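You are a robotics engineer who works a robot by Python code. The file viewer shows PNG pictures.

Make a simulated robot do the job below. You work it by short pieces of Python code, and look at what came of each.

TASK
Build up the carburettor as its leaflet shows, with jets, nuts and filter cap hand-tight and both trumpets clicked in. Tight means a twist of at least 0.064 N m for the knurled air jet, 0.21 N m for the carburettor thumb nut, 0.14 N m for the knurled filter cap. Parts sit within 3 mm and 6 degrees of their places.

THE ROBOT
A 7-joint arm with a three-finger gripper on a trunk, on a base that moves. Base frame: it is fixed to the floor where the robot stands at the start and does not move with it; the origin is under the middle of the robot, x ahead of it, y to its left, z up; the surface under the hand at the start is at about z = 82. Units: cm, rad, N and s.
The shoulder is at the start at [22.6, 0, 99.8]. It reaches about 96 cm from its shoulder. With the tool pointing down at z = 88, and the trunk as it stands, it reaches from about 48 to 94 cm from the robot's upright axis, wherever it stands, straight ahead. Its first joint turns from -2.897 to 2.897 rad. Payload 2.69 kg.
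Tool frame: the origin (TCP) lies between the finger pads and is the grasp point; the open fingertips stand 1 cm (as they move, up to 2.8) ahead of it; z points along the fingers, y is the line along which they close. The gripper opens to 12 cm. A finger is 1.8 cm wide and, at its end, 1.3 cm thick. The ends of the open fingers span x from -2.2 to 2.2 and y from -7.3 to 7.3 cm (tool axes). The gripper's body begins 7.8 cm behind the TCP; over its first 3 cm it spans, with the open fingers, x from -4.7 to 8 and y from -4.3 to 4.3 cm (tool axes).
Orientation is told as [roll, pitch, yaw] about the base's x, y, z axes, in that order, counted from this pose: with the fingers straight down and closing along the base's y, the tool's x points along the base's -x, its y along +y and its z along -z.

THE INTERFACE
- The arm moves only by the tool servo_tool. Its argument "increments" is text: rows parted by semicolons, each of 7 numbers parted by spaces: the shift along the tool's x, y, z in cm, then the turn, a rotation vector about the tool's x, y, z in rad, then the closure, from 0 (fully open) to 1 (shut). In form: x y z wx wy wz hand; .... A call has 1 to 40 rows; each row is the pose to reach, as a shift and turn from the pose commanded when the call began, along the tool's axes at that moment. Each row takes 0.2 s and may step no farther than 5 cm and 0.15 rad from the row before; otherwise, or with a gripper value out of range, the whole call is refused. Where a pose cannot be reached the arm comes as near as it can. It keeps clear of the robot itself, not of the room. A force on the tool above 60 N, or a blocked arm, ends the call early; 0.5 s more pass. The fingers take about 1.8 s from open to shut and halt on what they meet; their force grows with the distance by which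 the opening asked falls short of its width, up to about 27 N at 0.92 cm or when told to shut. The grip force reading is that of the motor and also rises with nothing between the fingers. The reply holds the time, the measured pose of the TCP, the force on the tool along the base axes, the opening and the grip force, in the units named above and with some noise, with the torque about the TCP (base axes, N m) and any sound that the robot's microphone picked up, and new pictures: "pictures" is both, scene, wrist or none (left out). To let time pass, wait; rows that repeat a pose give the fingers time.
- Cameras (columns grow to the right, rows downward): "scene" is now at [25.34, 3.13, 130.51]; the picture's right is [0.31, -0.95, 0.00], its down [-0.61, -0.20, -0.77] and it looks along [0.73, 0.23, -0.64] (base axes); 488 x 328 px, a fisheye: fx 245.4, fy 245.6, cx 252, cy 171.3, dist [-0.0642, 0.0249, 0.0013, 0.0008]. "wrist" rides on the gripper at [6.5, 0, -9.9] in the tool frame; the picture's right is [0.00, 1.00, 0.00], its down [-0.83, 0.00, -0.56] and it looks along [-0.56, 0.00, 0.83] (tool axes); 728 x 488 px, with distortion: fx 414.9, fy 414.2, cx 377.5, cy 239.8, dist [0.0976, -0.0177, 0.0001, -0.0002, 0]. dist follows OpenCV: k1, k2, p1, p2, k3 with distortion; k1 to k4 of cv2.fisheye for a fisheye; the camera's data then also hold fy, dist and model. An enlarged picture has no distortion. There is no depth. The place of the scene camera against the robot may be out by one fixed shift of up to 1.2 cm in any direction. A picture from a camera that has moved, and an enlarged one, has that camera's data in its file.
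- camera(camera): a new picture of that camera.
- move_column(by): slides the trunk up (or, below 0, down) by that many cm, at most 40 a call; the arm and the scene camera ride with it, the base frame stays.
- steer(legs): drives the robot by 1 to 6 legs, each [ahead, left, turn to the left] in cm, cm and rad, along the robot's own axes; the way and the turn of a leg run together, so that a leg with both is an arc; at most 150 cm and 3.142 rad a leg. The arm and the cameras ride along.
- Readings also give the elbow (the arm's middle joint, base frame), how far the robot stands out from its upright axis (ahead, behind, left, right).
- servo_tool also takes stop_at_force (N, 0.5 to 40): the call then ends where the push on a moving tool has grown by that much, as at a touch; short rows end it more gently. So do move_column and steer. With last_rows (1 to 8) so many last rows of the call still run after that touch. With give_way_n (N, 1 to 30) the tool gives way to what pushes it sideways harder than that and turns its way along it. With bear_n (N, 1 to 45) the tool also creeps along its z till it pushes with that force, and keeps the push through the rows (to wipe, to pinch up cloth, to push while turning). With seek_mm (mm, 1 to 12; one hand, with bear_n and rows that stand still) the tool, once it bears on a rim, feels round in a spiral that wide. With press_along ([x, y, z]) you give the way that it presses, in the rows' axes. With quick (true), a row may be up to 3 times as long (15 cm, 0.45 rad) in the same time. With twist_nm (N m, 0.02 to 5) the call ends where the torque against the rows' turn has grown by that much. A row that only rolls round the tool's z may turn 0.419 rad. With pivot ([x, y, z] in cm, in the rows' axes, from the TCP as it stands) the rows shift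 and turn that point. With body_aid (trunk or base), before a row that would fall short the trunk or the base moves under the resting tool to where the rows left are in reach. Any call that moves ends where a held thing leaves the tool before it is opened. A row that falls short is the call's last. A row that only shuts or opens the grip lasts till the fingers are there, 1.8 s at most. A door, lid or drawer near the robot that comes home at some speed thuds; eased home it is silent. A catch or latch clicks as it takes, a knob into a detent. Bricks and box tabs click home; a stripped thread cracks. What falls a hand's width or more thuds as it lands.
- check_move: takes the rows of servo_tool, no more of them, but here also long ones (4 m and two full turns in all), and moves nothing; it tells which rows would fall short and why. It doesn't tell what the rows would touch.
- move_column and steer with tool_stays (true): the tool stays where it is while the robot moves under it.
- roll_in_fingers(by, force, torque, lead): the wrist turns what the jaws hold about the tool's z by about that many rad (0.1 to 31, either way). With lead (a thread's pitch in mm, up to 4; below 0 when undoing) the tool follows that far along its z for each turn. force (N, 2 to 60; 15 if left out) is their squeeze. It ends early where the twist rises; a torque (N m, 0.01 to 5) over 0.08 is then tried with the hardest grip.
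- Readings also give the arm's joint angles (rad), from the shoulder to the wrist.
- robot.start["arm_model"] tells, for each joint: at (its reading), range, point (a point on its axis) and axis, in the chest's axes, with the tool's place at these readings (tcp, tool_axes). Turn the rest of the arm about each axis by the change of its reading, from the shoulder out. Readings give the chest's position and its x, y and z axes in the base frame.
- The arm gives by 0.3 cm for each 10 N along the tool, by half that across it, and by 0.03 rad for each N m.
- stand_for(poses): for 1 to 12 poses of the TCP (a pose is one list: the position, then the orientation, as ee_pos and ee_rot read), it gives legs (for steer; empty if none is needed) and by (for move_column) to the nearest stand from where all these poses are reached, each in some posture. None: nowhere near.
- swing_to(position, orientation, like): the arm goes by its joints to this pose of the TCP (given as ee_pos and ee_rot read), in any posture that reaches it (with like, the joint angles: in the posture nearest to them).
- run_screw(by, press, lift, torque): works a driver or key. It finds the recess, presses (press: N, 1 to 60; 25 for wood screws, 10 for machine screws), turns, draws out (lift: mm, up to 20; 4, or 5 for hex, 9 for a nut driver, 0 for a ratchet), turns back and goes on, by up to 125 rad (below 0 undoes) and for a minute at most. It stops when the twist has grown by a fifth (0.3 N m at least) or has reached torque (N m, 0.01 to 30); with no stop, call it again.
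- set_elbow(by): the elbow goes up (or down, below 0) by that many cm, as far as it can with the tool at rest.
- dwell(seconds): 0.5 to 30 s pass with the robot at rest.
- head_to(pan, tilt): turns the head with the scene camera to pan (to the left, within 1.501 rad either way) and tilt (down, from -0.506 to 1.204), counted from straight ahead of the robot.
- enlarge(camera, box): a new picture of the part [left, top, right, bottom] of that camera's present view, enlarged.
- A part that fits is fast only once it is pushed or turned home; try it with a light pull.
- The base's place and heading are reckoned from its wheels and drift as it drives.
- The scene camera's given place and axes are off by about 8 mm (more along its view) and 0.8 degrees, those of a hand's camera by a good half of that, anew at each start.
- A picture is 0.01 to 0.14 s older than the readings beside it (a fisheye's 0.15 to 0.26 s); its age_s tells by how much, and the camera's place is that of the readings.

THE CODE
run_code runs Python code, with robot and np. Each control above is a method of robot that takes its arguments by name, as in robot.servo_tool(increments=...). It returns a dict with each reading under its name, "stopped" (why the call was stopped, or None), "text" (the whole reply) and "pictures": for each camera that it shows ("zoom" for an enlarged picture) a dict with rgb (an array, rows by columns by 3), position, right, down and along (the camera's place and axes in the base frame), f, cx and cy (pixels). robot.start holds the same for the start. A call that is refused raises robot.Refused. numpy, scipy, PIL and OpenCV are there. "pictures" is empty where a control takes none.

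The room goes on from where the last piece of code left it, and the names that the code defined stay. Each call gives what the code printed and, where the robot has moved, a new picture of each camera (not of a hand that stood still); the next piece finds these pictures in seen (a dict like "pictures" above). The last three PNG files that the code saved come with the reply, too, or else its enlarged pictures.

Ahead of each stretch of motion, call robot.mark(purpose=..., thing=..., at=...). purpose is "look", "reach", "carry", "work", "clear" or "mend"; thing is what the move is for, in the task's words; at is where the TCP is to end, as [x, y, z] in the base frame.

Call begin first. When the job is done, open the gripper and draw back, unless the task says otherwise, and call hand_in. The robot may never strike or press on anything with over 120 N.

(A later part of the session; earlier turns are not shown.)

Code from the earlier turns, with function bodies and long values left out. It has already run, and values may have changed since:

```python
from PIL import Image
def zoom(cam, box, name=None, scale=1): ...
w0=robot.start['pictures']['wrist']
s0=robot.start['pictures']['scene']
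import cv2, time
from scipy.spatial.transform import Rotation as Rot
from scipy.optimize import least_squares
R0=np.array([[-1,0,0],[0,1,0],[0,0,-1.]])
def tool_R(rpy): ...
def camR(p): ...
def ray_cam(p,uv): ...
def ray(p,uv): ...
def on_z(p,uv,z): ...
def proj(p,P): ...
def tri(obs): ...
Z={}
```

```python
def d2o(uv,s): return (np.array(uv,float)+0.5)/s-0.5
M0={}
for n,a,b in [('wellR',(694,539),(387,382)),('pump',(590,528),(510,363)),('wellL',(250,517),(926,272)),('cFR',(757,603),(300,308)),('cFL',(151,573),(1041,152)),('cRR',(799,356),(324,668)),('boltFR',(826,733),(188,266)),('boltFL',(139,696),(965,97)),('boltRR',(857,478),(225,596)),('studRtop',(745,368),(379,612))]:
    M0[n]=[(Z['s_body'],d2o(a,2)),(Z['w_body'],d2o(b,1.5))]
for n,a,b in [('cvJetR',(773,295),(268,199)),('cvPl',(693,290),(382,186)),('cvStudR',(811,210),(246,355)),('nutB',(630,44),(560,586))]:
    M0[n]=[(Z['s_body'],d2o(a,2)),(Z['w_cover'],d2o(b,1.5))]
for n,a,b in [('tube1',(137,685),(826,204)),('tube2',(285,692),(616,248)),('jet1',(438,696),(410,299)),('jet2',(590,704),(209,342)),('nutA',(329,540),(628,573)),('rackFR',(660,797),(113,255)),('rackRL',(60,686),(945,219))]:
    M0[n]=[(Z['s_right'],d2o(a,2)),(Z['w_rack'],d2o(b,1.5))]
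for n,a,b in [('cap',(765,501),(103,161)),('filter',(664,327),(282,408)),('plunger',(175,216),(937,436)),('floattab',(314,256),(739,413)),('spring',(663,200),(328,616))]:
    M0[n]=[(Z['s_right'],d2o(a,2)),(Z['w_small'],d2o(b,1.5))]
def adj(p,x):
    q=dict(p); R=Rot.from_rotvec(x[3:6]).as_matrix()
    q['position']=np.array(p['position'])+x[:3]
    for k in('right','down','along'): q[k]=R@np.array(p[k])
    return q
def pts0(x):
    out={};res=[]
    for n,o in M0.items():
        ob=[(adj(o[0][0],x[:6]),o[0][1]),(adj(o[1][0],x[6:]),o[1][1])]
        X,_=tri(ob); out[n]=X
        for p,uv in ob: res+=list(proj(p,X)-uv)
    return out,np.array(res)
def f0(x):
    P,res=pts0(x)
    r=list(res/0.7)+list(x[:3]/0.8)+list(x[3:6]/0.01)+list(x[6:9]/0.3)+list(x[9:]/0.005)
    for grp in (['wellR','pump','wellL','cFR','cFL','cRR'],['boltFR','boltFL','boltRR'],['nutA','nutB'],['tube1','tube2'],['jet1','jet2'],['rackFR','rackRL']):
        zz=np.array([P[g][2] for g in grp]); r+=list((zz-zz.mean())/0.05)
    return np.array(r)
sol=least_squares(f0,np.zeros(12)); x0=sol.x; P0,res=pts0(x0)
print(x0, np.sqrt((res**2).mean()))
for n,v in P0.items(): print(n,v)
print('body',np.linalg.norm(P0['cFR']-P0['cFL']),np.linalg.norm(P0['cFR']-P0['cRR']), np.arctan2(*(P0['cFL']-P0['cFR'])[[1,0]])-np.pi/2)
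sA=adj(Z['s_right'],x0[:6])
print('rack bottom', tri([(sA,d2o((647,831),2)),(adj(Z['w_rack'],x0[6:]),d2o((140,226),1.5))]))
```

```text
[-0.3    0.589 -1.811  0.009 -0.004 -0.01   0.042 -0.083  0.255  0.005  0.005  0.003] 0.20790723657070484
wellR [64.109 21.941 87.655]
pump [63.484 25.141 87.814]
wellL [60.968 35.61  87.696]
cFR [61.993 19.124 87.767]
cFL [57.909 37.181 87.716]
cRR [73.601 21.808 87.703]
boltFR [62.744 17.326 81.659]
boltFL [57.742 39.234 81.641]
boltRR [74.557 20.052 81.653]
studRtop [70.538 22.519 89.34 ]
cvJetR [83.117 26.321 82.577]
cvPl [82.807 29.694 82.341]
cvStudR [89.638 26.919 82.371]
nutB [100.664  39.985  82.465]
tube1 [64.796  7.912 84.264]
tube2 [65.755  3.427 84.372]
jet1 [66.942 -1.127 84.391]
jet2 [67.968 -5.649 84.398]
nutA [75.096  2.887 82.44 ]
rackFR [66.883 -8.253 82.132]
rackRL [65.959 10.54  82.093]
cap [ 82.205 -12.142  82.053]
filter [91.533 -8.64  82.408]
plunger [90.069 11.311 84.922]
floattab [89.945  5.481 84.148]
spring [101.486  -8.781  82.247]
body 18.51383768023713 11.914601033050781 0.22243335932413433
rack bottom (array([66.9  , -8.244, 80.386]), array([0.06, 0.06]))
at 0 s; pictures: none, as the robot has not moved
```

```python
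AM=robot.start['arm_model']
qa=np.array(AM['at']); axs=np.array(AM['axis']); axs/=np.linalg.norm(axs,axis=1,keepdims=True); pts=np.array(AM['point']); rng=np.array(AM['range'])
def fk(q,full=False):
    R=np.eye(3);t=np.zeros(3);J=[]
    for i in range(7):
        J.append(R@pts[i]+t)
        Ri=Rot.from_rotvec(axs[i]*(q[i]-qa[i])).as_matrix()
        t=t+R@(pts[i]-Ri@pts[i]); R=R@Ri
    p=R@np.array(AM['tcp'])+t; Rt=R@np.array(AM['tool_axes']).T
    return (p,Rt,np.array(J)) if full else (p,Rt)
def ik(p,Rt,q0,w=0.02):
    def f(q):
        a,b=fk(q); m=(q-rng.mean(1))/(rng[:,1]-rng[:,0])*2
        return np.r_[a-p,30*Rot.from_matrix(b@Rt.T).as_rotvec(),w*m**4*5, 0.01*(q-q0)]
    s=least_squares(f,np.clip(q0,rng[:,0]+1e-3,rng[:,1]-1e-3),bounds=(rng[:,0],rng[:,1]),max_nfev=60)
    return s.x,np.linalg.norm(s.fun[:6])
C=np.array(w0['position'])+x0[6:9]; k=(C[2]-82)/(C[2]-80.39)
PM={n:C+k*(v-C) for n,v in P0.items()}
sAdj=adj(s0,x0[:6]); sAdj['position']=C+k*(sAdj['position']-C); print(sAdj['position'])
for n,s,zz in [('ventA',(88.5,188),83),('ventB',(183,128),83),('trA',(135,176),84),('trB',(199.5,127),84),('auxA',(364,208.5),82.6),('auxB',(390,193.5),82.6),('gasket',(141,152),83),('cover',(220,153),83.5),('leafletBL',(243,139),82),('leafletBR',(355,143),82)]:
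    PM[n]=on_z(sAdj,s,zz)
TH=0.225; Rt2=np.array([[np.cos(TH),np.sin(TH)],[-np.sin(TH),np.cos(TH)]])
for n,v in PM.items(): print(n,v,'uv',Rt2@v[:2])
poses=[[*PM[n][:2],z,0,0,TH] for n,z in [('ventA',86),('ventB',86),('auxB',86),('spring',85.5),('nutB',85.5),('ventB',97),('spring',97),('wellR',92),('wellL',92),('tube1',87),('wellR',100)]]
poses=[[float(a) for a in p] for p in poses]
print(robot.stand_for(poses=poses))
```

```text
[ 25.993   3.902 128.477]
wellR [63.581 21.433 88.989] uv [66.76   6.708]
pump [62.979 24.511 89.142] uv [66.861  9.842]
wellL [60.558 34.584 89.029] uv [66.748 20.201]
cFR [61.545 18.723 89.097] uv [64.171  4.52 ]
cFL [57.616 36.095 89.048] uv [64.217 22.331]
cRR [72.713 21.305 89.036] uv [75.633  4.545]
boltFR [62.267 16.993 83.221] uv [64.489  2.673]
boltFL [57.455 38.071 83.203] uv [64.501 24.292]
boltRR [73.633 19.616 83.215] uv [76.153  2.694]
studRtop [69.766 21.989 90.61 ] uv [72.913  5.87 ]
cvJetR [81.868 25.647 84.104] uv [85.527  6.735]
cvPl [81.569 28.892 83.877] uv [85.959  9.965]
cvStudR [88.141 26.222 83.906] uv [91.77   5.897]
nutB [98.749 38.792 83.996] uv [104.915  15.783]
tube1 [64.242  7.936 85.727] uv [64.393 -6.596]
tube2 [65.164  3.621 85.831] uv [ 64.329 -11.009]
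jet1 [66.306 -0.76  85.849] uv [ 64.465 -15.534]
jet2 [67.293 -5.11  85.856] uv [ 64.457 -19.995]
nutA [74.15   3.101 83.972] uv [ 72.973 -13.52 ]
rackFR [66.249 -7.616 83.676] uv [ 62.88  -22.205]
rackRL [65.36  10.465 83.639] uv [66.047 -4.381]
cap [ 80.99  -11.357  83.6  ] uv [ 76.415 -29.141]
filter [89.965 -7.988 83.942] uv [ 85.915 -27.858]
plunger [88.556 11.206 86.36 ] uv [88.824 -8.834]
floattab [88.436  5.597 85.615] uv [ 87.456 -14.274]
spring [99.54  -8.123 83.787] uv [ 95.219 -30.127]
ventA [55.077 69.27  83.   ] uv [69.143 55.236]
ventB [96.495 54.678 83.   ] uv [106.261  31.771]
trA [64.956 54.089 84.   ] uv [75.386 38.233]
trB [97.127 47.319 84.   ] uv [105.236  24.457]
auxA [ 72.776 -12.681  82.6  ] uv [ 68.112 -28.598]
auxB [ 81.02  -21.804  82.6  ] uv [ 74.113 -39.33 ]
gasket [77.599 61.905 83.   ] uv [89.455 43.031]
cover [83.94  32.994 83.5  ] uv [89.185 13.435]
leafletBL [96.252 29.452 82.   ] uv [100.397   7.235]
leafletBR [107.062 -11.31   82.   ] uv [101.841 -34.911]
{'stopped': None, 'text': 'legs: [[30.0, 15.0, 0.0], [0.0, 0.0, 0.262]]\nby: -10.0', 'legs': [[30.0, 15.0, 0.0], [0.0, 0.0, 0.262]], 'by': -10.0, 'pictures': {}}
at 0 s; pictures: scene, wrist
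```

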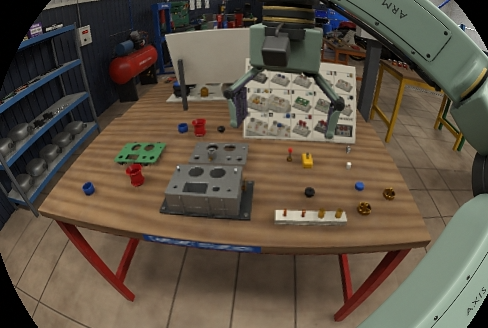

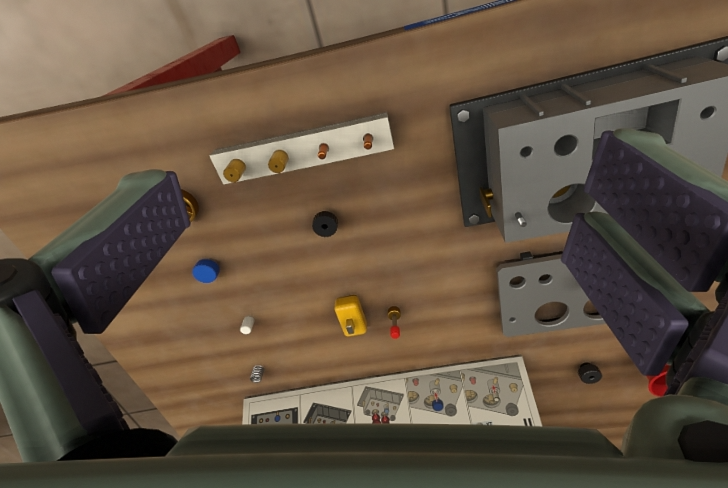

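```python
def Rz(a): return Rot.from_euler('z',a).as_matrix()
def mkrow(p0,Rc,p,Rt,h):
    return np.r_[Rc.T@(np.array(p,float)-p0),Rot.from_matrix(Rc.T@Rt).as_rotvec(),h]
def fmt(rows): return '; '.join(' '.join('%.4f'%v for v in r) for r in rows)
def uv2xy(u,v): return Rt2.T@np.array([u,v])
st=robot.start
pc=np.array(st['ee_pos']); Rc=tool_R(st['ee_rot'])
tg=[('ventA',69.1,55.2,96),('ventA',69.1,55.2,86),('ventA',69.1,55.2,96),('boreL',72.9,15.7,96),('boreL',72.9,15.7,92),('up',72.9,15.7,97),('ventB',106.3,31.8,96),('ventB',106.3,31.8,86),('ventB',106.3,31.8,96),('boreR',72.9,11,97),('auxB',74.1,-39.3,96),('auxB',74.1,-39.3,86),('auxB',74.1,-39.3,96),('tube',64.4,-6.6,96),('tube',64.4,-6.6,87),('tube',64.4,-6.6,96),('wellR',66.8,6.7,97),('wellR',66.8,6.7,92),('wellL',66.8,20.2,97),('wellL',66.8,20.2,92),('up',66.8,20.2,100),('spring',95.2,-30.1,96),('spring',95.2,-30.1,85.5),('spring',95.2,-30.1,96),('pump',66.8,9.8,100)]
def test_stand(us,vs,dz,yaw=0.0,tg=tg):
    rows=[]
    for t in tg:
        n,u,v,z=t[:4]; yw=t[4] if len(t)>4 else yaw
        p=np.array([22.6+u-us,v-vs,z-dz])
        rows.append(mkrow(pc,Rc,p,tool_R([0,0,yw]),0))
    out=[]
    for a,b in [(0,10),(9,len(rows))]:
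        try:
            r=robot.check_move(increments=fmt(rows[a:b])); out.append(r['text'])
        except robot.Refused as e: out.append('REF '+str(e))
    return out
for us,vs,dz in [(41,9,0),(42,9,3),(44,8,0),(42,9,-5)]:
    print(us,vs,dz,test_stand(us,vs,dz))
```

```text
41 9 0 ['every row is in reach', 'would fall short: row 2, 3, 4, 5, 13, 14, 15, 16 (row 2: joint 6, 7 at its end (1 is at the shoulder); short by 13.1 cm and 0.0 rad; another posture of the arm reaches the last pose; with body_aid the robot looks for a place from which the rows are in reach)']
42 9 3 ['every row is in reach', 'would fall short: row 2, 3, 4, 5, 13, 14, 15, 16 (row 2: joint 6, 7 at its end (1 is at the shoulder); short by 12.9 cm and 0.0 rad; another posture of the arm reaches the last pose; with body_aid the robot looks for a place from which the rows are in reach)']
44 8 0 ['every row is in reach', 'would fall short: row 2, 3, 4, 5, 13, 14, 15, 16 (row 2: joint 6, 7 at its end (1 is at the shoulder); short by 12.2 cm and 0.0 rad; another posture of the arm reaches the last pose; with body_aid the robot looks for a place from which the rows are in reach)']
42 9 -5 ['would fall short: row 7, 9 (row 7: the arm is stretched; short by 0.5 cm and 0.0 rad; another posture of the arm reaches the last pose; with body_aid the robot looks for a place from which the rows are in reach)', 'would fall short: row 2, 3, 4, 5, 13, 14, 15, 16 (row 2: joint 6, 7 at its end (1 is at the shoulder); short by 14.0 cm and 0.0 rad; another posture of the arm reaches the last pose; with body_aid the robot looks for a place from which the rows are in reach)']
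at 0 s; pictures: scene, wrist
```

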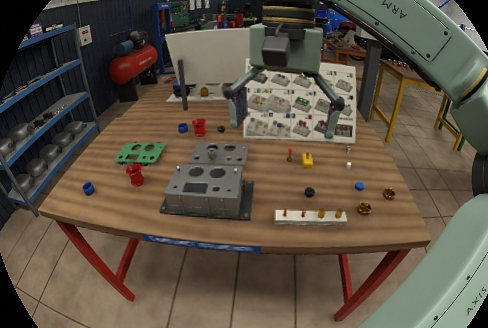

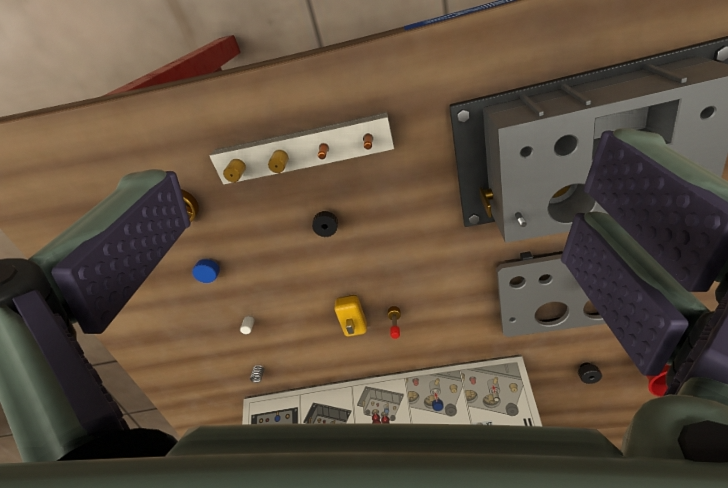

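```python
tg2=[('boreR',72.9,11,97,0),('auxB',74.1,-39.3,96,-1.2),('auxB',74.1,-39.3,86,-1.2),('auxB',74.1,-39.3,96,-1.2),('tube',64.4,-6.6,96,-0.8),('tube',64.4,-6.6,87,-0.8),('tube',64.4,-6.6,96,-0.8),('wellR',66.8,6.7,97,-0.5),('wellR',66.8,6.7,92,-0.5),('wellL',66.8,20.2,97,0),('wellL',66.8,20.2,92,0),('up',66.8,20.2,100,0),('spring',95.2,-30.1,96,-0.3),('spring',95.2,-30.1,85.5,-0.3),('spring',95.2,-30.1,96,-0.3),('pump',66.8,9.8,100,-0.3),('c',70,13.4,100,-1.57),('c',70,13.4,92,-1.57),('c',70,13.4,100,-1.57),('g',89.5,43,96,-1.57),('g',89.5,43,85,-1.57)]
def test2(us,vs,dz,tg):
    rows=[mkrow(pc,Rc,np.array([22.6+u-us,v-vs,z-dz]),tool_R([0,0,yw]),0) for n,u,v,z,yw in tg]
    try: return robot.check_move(increments=fmt(rows))['text']
    except robot.Refused as e: return 'REF '+str(e)
for us,vs,dz in [(41,9,0),(42,9,0),(42,9,3),(44,8,0),(42,5,2)]:
    print(us,vs,dz,test2(us,vs,dz,tg2[:12]),'|',test2(us,vs,dz,tg2[12:]))
q=qa.copy()
for n,u,v,z,yw in [(*t,0) for t in tg[:9]]+tg2:
    p=np.array([10+u-42,v-9,z-99.8]); q,e=ik(p,tool_R([0,0,yw]),q); print(n,z,yw,q,round(e,2),'elbow',fk(q,True)[2][3]+[32,9,99.8])
```

```text
41 9 0 every row is in reach | would fall short: row 1, 2, 3 (row 1: joint 7 at its end (1 is at the shoulder); short by 1.9 cm and 0.0 rad; another posture of the arm reaches the last pose; with body_aid the robot looks for a place from which the rows are in reach)
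42 9 0 every row is in reach | would fall short: row 1, 2, 3 (row 1: joint 7 at its end (1 is at the shoulder); short by 1.1 cm and 0.0 rad; another posture of the arm reaches the last pose; with body_aid the robot looks for a place from which the rows are in reach)
42 9 3 every row is in reach | would fall short: row 3 (row 3: joint 7 at its end (1 is at the shoulder); short by 2.4 cm and 0.0 rad; another posture of the arm reaches the last pose; with body_aid the robot looks for a place from which the rows are in reach)
44 8 0 every row is in reach | every row is in reach
42 5 2 would fall short: row 6 (row 6: joint 4 at its end (1 is at the shoulder); short by 1.0 cm and 0.0 rad; another posture of the arm reaches the last pose; with body_aid the robot looks for a place from which the rows are in reach) | every row is in reach
ventA 96 0 [-0.232  1.9   -1.399  1.519 -1.245  1.75  -1.333] 0.0 elbow [ 74.159  20.175 112.011]
ventA 86 0 [-0.207  1.78  -1.52   1.633 -1.358  1.608 -1.292] 0.0 elbow [ 75.694  19.687 107.466]
ventA 96 0 [-0.232  1.9   -1.399  1.519 -1.246  1.75  -1.333] 0.0 elbow [ 74.161  20.177 112.004]
boreL 96 0 [ 1.017  1.876 -1.087  2.254 -1.025  1.725 -1.785] 0.0 elbow [ 62.439 -18.147 112.19 ]
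boreL 92 0 [ 1.022  1.834 -1.175  2.317 -1.108  1.668 -1.77 ] 0.0 elbow [ 62.724 -18.651 110.487]
up 97 0 [ 1.017  1.889 -1.068  2.237 -1.005  1.738 -1.79 ] 0.0 elbow [ 62.335 -17.999 112.676]
ventB 96 0 [-0.039  1.879 -1.618  0.58  -1.359  1.802 -2.506] 0.0 elbow [ 76.185  13.86  110.571]
ventB 86 0 [ 0.07   1.751 -1.63   0.814 -1.399  1.651 -2.396] 0.0 elbow [ 77.611  10.031 106.046]
ventB 96 0 [-0.039  1.88  -1.62   0.58  -1.357  1.801 -2.506] 0.0 elbow [ 76.181  13.86  110.584]
boreR 97 0 [ 1.175  1.885 -1.055  2.255 -0.996  1.74  -1.928] 0.0 elbow [ 57.82  -20.911 112.579]
auxB 96 -1.2 [ 1.681  1.893 -1.447  1.317 -1.284  1.765 -2.257] 0.0 elbow [ 41.74  -25.18  111.627]
auxB 86 -1.2 [ 1.716  1.772 -1.547  1.439 -1.375  1.621 -2.211] 0.0 elbow [ 40.388 -26.396 107.063]
auxB 96 -1.2 [ 1.681  1.894 -1.448  1.317 -1.283  1.764 -2.257] 0.0 elbow [ 41.739 -25.176 111.64 ]
tube 96 -0.8 [ 1.908  1.864 -1.003  2.368 -0.956  1.725 -1.746] 0.0 elbow [ 33.582 -23.992 112.002]
tube 87 -0.8 [ 1.911  1.771 -1.238  2.502 -1.186  1.602 -1.711] 0.0 elbow [ 33.435 -25.151 108.08 ]
tube 96 -0.8 [ 1.908  1.863 -1.003  2.368 -0.956  1.725 -1.746] 0.0 elbow [ 33.588 -23.998 111.99 ]
wellR 97 -0.5 [ 1.439  1.881 -0.932  2.408 -0.884  1.725 -1.514] 0.0 elbow [ 49.23  -23.967 112.804]
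wellR 92 -0.5 [ 1.44   1.826 -1.053  2.498 -1.004  1.656 -1.491] 0.0 elbow [ 49.512 -24.695 110.591]
wellL 97 0 [ 0.883  1.886 -0.983  2.352 -0.929  1.728 -1.525] 0.0 elbow [ 65.595 -15.126 112.816]
wellL 92 0 [ 0.886  1.831 -1.099  2.438 -1.044  1.659 -1.503] 0.0 elbow [ 66.174 -15.637 110.61 ]
up 100 0 [ 0.879  1.92  -0.923  2.292 -0.871  1.772 -1.537] 0.0 elbow [ 65.286 -14.695 114.101]
spring 96 -0.3 [ 1.076  1.778 -1.325  0.878 -1.57   1.882 -3.002] 0.72 elbow [ 61.654 -20.218 108.061]
spring 85.5 -0.3 [ 1.136  1.727 -1.566  0.994 -1.442  1.659 -2.978] 0.0 elbow [ 60.178 -21.764 105.402]
spring 96 -0.3 [ 1.076  1.778 -1.325  0.878 -1.57   1.882 -3.002] 0.72 elbow [ 61.654 -20.218 108.061]
pump 100 -0.3 [ 1.312  1.916 -0.869  2.348 -0.822  1.768 -1.601] 0.0 elbow [ 53.068 -22.319 114.113]
c 100 -1.57 [ 1.129  1.924 -0.949  2.264 -0.891  1.772 -0.251] 0.0 elbow [ 58.71  -19.674 114.18 ]
c 92 -1.57 [ 1.136  1.834 -1.121  2.408 -1.061  1.66  -0.216] 0.0 elbow [ 59.356 -20.828 110.63 ]
c 100 -1.57 [ 1.128  1.922 -0.948  2.264 -0.892  1.773 -0.25 ] 0.0 elbow [ 58.754 -19.675 114.128]
g 96 -1.57 [ 0.065  1.902 -1.464  1.296 -1.276  1.757 -0.295] 0.0 elbow [ 76.076  10.293 111.857]
g 85 -1.57 [ 0.102  1.766 -1.569  1.427 -1.378  1.6   -0.244] 0.0 elbow [ 77.487   8.918 106.793]
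at 0 s; pictures: scene, wrist
```

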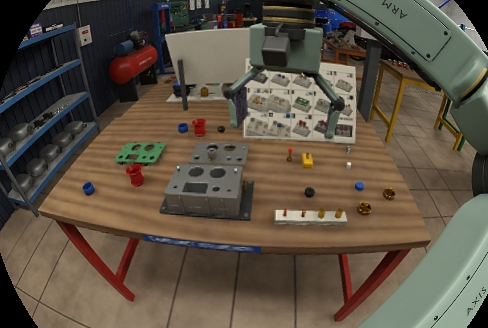

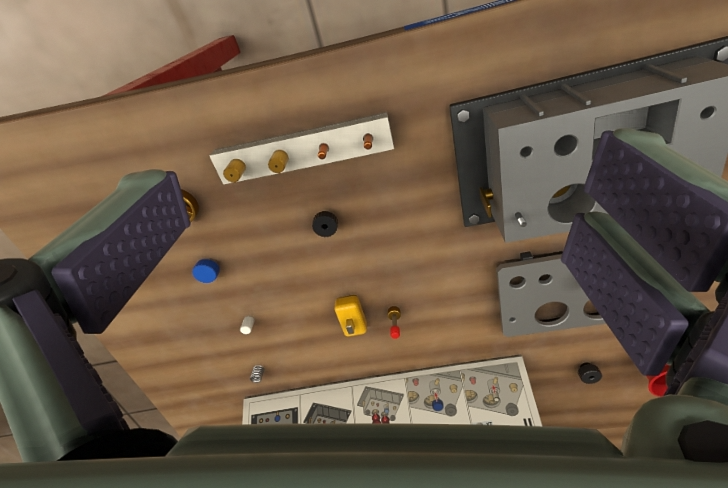

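```python
def sheet(ims,name,cols=3,size=488):
    rows=(len(ims)+cols-1)//cols
    S=Image.new('RGB',(cols*size,rows*size))
    for i,a in enumerate(ims):
        im=Image.fromarray(a) if isinstance(a,np.ndarray) else a
        S.paste(im,((i%cols)*size,(i//cols)*size))
    S.save(name)
S1={}
for n,c in [('ventA',(88.5,188)),('trA',(135,176)),('ventB',(183,128)),('trB',(199.5,127)),('nutB',(221,129)),('boss',(213,152)),('tubes',(295,213)),('jets',(330,214)),('nutA',(310,192)),('plunger',(298,157)),('spring',(349,158)),('cap',(359,187))]:
    S1[n]=zoom('scene',[c[0]-20,c[1]-20,c[0]+20,c[1]+20])
    print(n,S1[n]['f'])
L=list(S1.values())
sheet([z['rgb'] for z in L[:6]],'a.png'); sheet([z['rgb'] for z in L[6:]],'b.png')
```

```text
ventA 1611.2
trA 1820.4
ventB 1820.4
trB 1820.4
nutB 1820.4
boss 1820.4
tubes 1820.4
jets 1820.4
nutA 1820.4
plunger 1820.4
spring 1820.4
cap 1820.4
at 0 s; pictures: a.png, b.png
```

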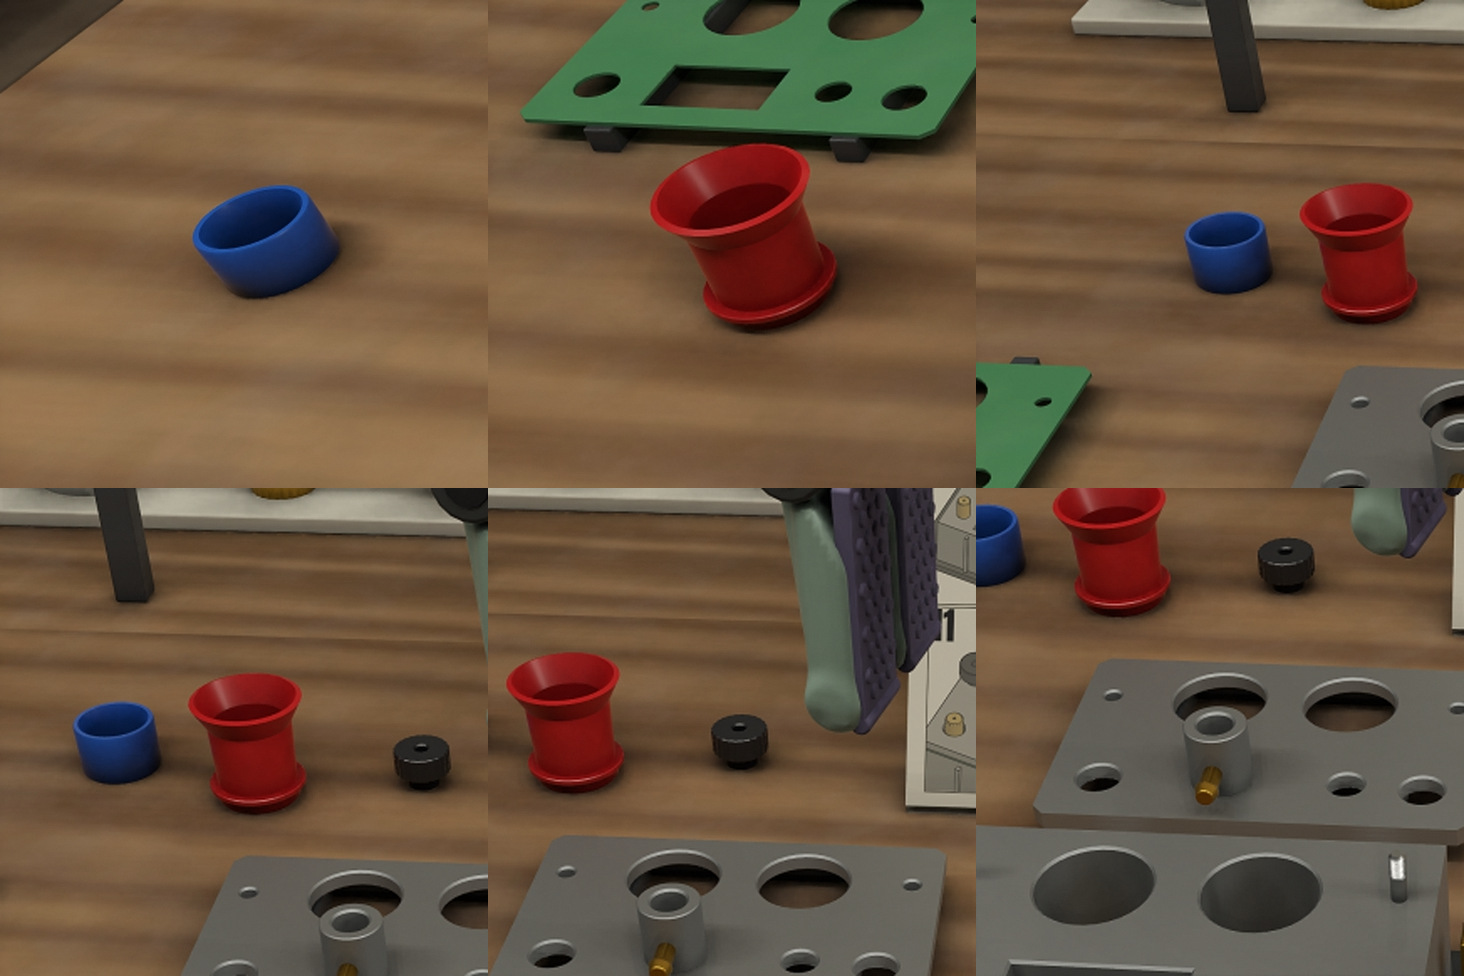

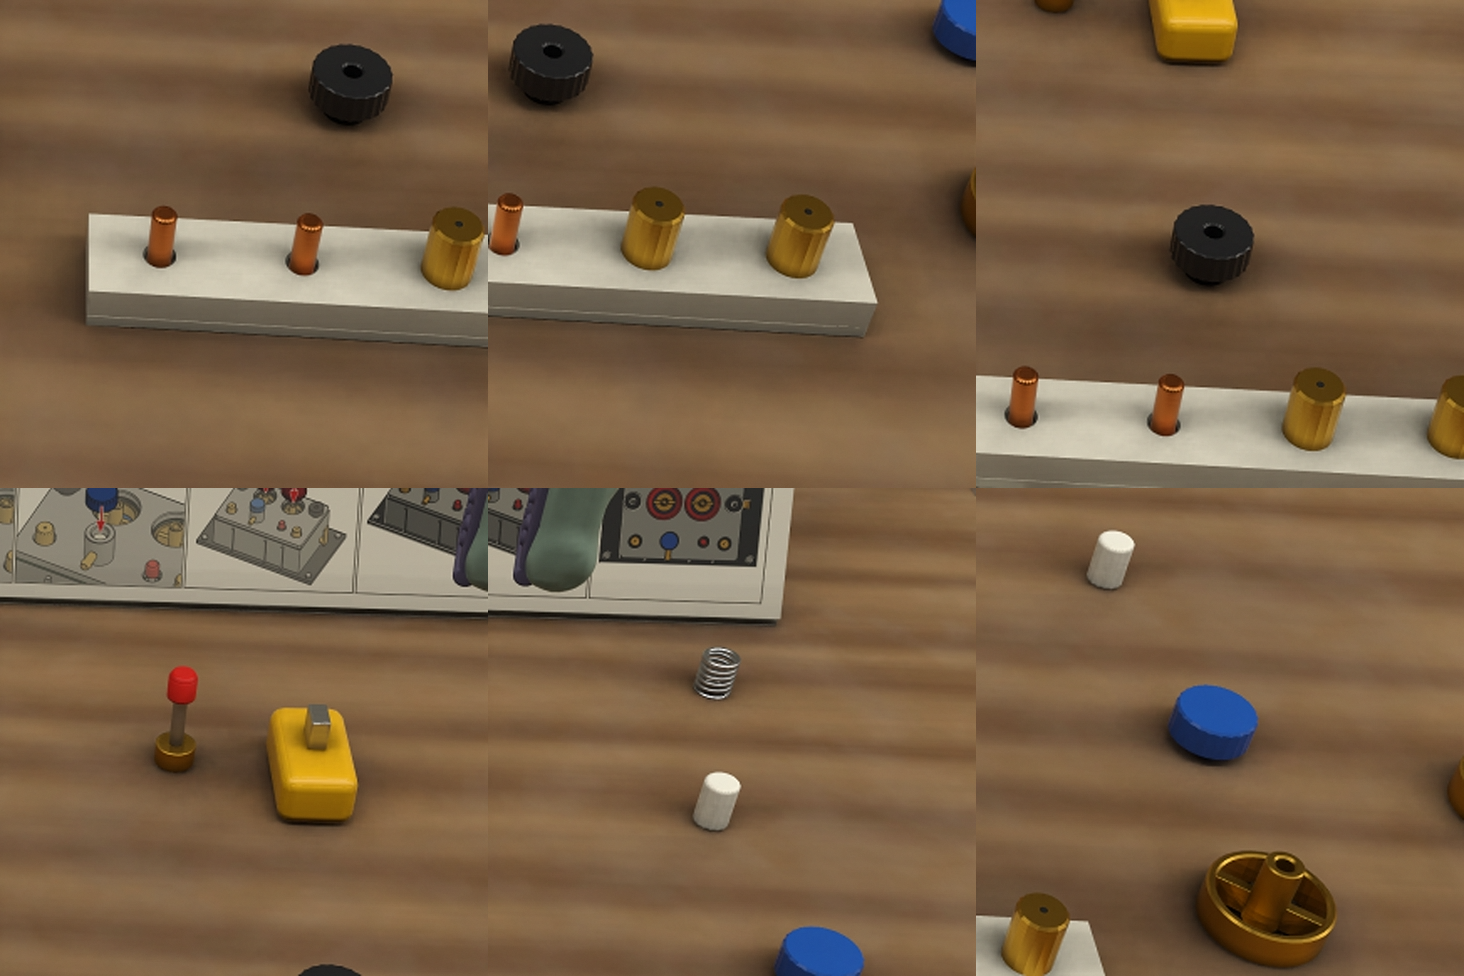

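```python
robot.mark(purpose='reach', thing='blue venturi', at=[69.7,34.1,112.6])
r=robot.steer(legs=[[17.8,11.1,0.228]])
print(r['text'])
```

```text
time_s: 1.9
ee_pos: [69.52, 34.08, 112.7]
ee_rot: [-0.001, -0.002, 0.228]
contact_force: [0.4, -0.5, 0.4]
ft_torque: [-0.03, -0.02, 0.0]
gripper_width: 12.01
finger_force: 0.0
joint angles: [0.843, 2.072, -0.913, 1.787, -0.873, 2.005, -1.864]
elbow: [64.67, 2.48, 118.8]
trunk travel left (down, up): [-57.5, 3.8]
robot x, y, heading: [16.24, 12.63, 0.223]
stands out: [61.5, 30.6, 30.6, 30.6]
chest position: [28.46, 15.76, 99.87]
chest axes: [[0.9742, 0.2258, -0.0002], [-0.2258, 0.9742, -0.0001], [0.0002, 0.0002, 1.0]]
head pan, tilt: [0.311, 0.695]
at 2 s; pictures: scene, wrist
```

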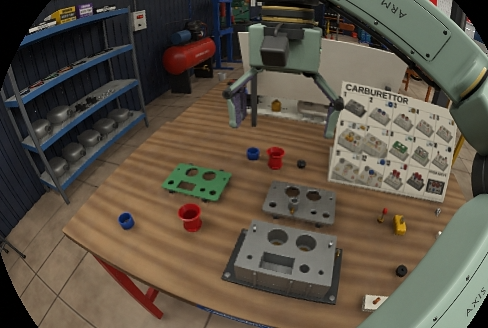

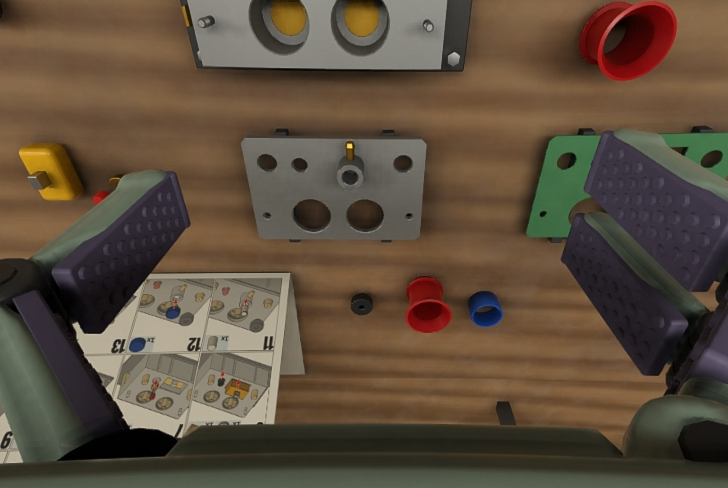

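```python
s1=seen['scene']; w1=seen['wrist']; r1=r
a=zoom('scene',[335,80,400,140]); b=zoom('scene',[395,90,460,150])
S=Image.new('RGB',(1952,976)); S.paste(Image.fromarray(a['rgb']).resize((976,976),Image.LANCZOS),(0,0)); S.paste(Image.fromarray(b['rgb']).resize((976,976),Image.LANCZOS),(976,0)); S.save('a.png')
Z['w1_body']=zoom('wrist',[170,0,480,200],'b.png',2)
Z['s1_body']=zoom('scene',[218,205,346,310],'c.png',2)
```

```text
at 2 s; pictures: a.png, b.png, c.png
```

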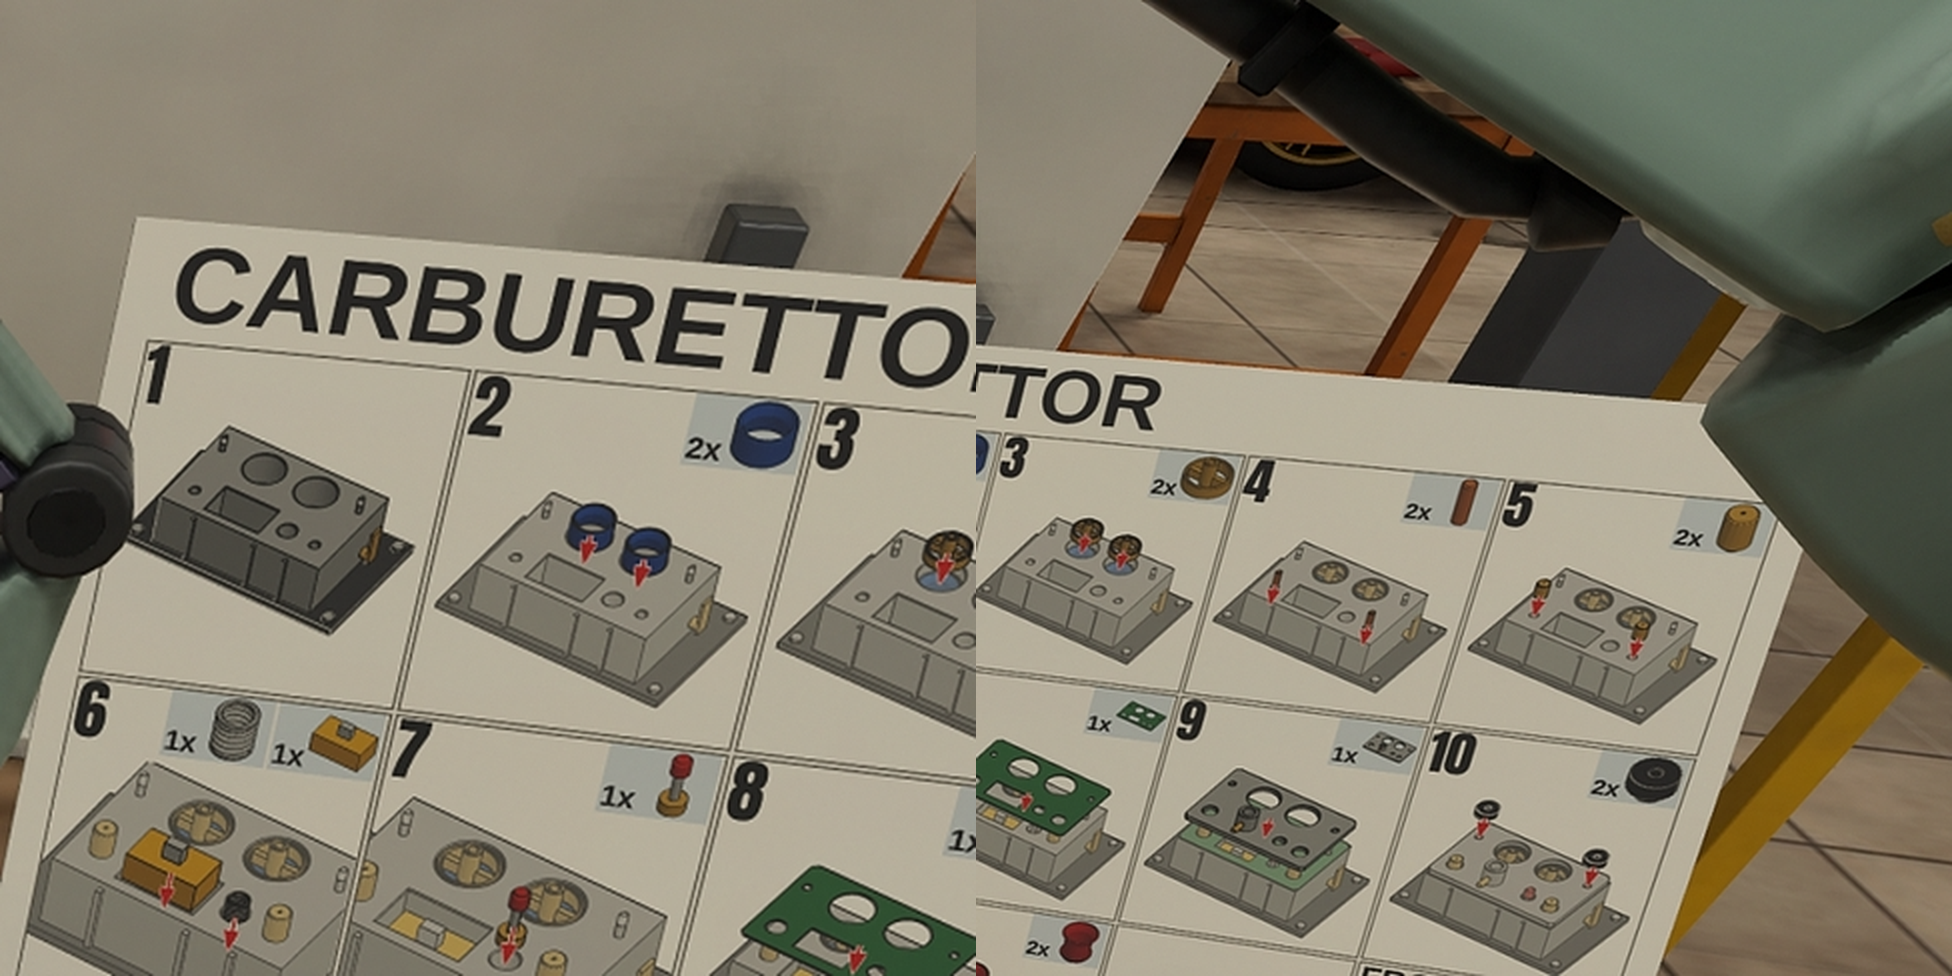

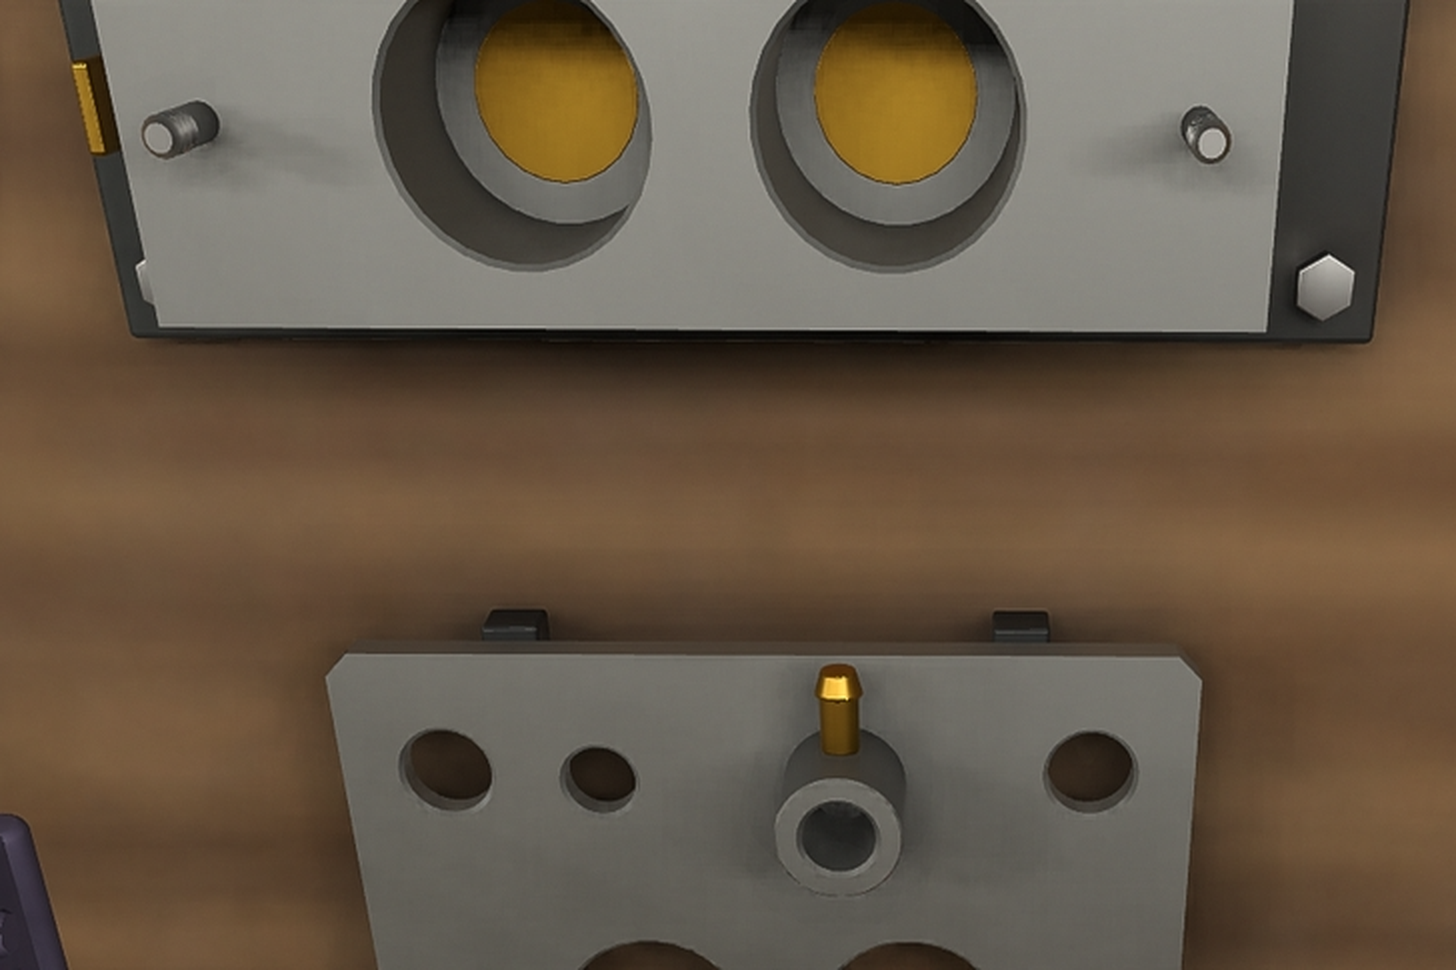

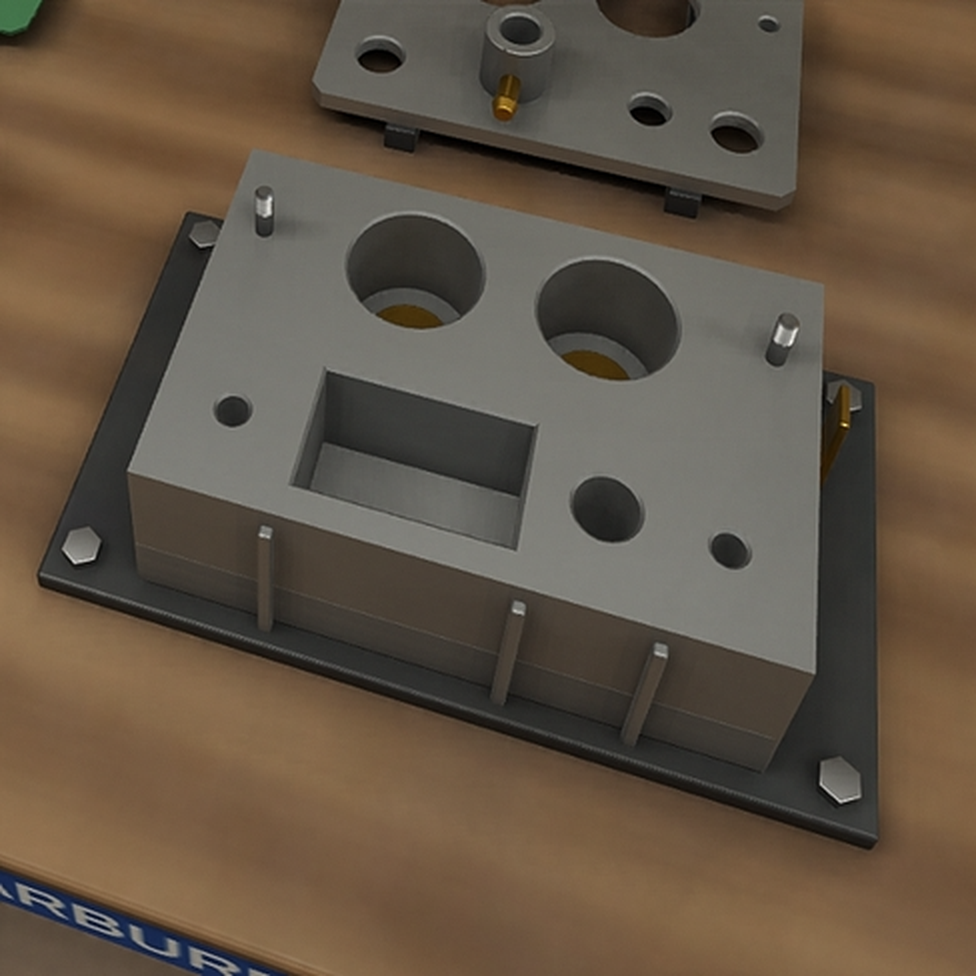

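```python
for i in range(6):
    r=robot.camera(camera='wrist'); p=r['pictures']['wrist']
    print([ (k,v) for k,v in r.items() if k in('ee_pos','ee_rot','contact_force','gripper_width','time_s')], p['position'],np.round(p['right'],4).tolist(),np.round(p['along'],4).tolist())
print(r['text'])
for rr,pp in [(robot.start,w0),(r1,w1)]:
    Rt=tool_R(rr['ee_rot']); print(Rt.T@(pp['position']-np.array(rr['ee_pos'])), (Rt.T@camR(pp)).T.round(4).tolist())
```

```text
[] [ 63.02  32.54 122.54] [-0.2304, 0.9731, 0.001] [0.5421, 0.1292, -0.8303]
[] [ 63.02  32.54 122.54] [-0.2304, 0.9731, 0.001] [0.5421, 0.1292, -0.8303]
[] [ 63.02  32.54 122.54] [-0.2304, 0.9731, 0.001] [0.5421, 0.1292, -0.8303]
[] [ 63.02  32.54 122.54] [-0.2304, 0.9731, 0.001] [0.5421, 0.1292, -0.8303]
[] [ 63.02  32.54 122.54] [-0.2304, 0.9731, 0.001] [0.5421, 0.1292, -0.8303]
[] [ 63.02  32.54 122.54] [-0.2304, 0.9731, 0.001] [0.5421, 0.1292, -0.8303]
taken
[  6.55   -0.117 -10.013] [[0.0045, 1.0, -0.0007], [-0.8317, 0.0033, -0.5551], [-0.5551, 0.0032, 0.8317]]
[ 6.66  -0.041 -9.853] [[0.0045, 1.0, -0.002], [-0.8314, 0.0027, -0.5556], [-0.5556, 0.0042, 0.8314]]
at 2 s; pictures: none, as the robot has not moved
```

```python
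OBS=[]   # (name, pic, uv)
def tag(p,cam,stand=1):
    p['cam']=cam; p['stand']=stand; return p
for n,o in M0.items():
    OBS.append((n,tag(o[0][0],'scene',0),o[0][1])); OBS.append((n,tag(o[1][0],'wrist',0),o[1][1]))
def zoom(cam, box, name=None, scale=1):
    r=robot.enlarge(camera=cam, box=[float(b) for b in box])
    z=tag(r['pictures']['zoom'],cam)
    if name:
        im=Image.fromarray(z['rgb'])
        if scale!=1: im=im.resize((int(im.width*scale),int(im.height*scale)),Image.LANCZOS)
        im.save(name)
    return z
def add(p,scale,d):
    for n,uv in d.items(): OBS.append((n,p,d2o(uv,scale)))
add(tag(Z['w1_body'],'wrist'),2,dict(studRtop=(157,137),studLtop=(1212,143),cRR=(158,326),cRL=(1267,332),cvJetR=(447,771),cvPl=(599,779),cvJetL=(1091,772),bossTop=(838,836)))
add(tag(Z['s1_body'],'scene'),2,dict(wellR=(731,550),pump=(607,509),wellL=(233,410),cFR=(815,672),cFL=(127,471),cRR=(823,285),cRL=(252,150),boltFR=(840,778),boltFL=(82,545),studRtop=(787,320),studLtop=(264,192),cvJetR=(737,132),cvPl=(650,108),cvJetL=(381,53),cvStudR=(769,23),bossTop=(520,28)))
add(Z['s_body'],2,dict(cRL=(273,333),studLtop=(273,346),cvJetL=(433,281),bossTop=(556,226),cvStudL=(448,197)))
Z['w1_far']=zoom('wrist',[235,180,535,380],'a.png',2)
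Z['s1_far']=zoom('scene',[235,135,345,235],'b.png',2)
Z['s1_left']=zoom('scene',[105,150,240,250],'c.png',2)
```

```text
at 2 s; pictures: a.png, b.png, c.png
```

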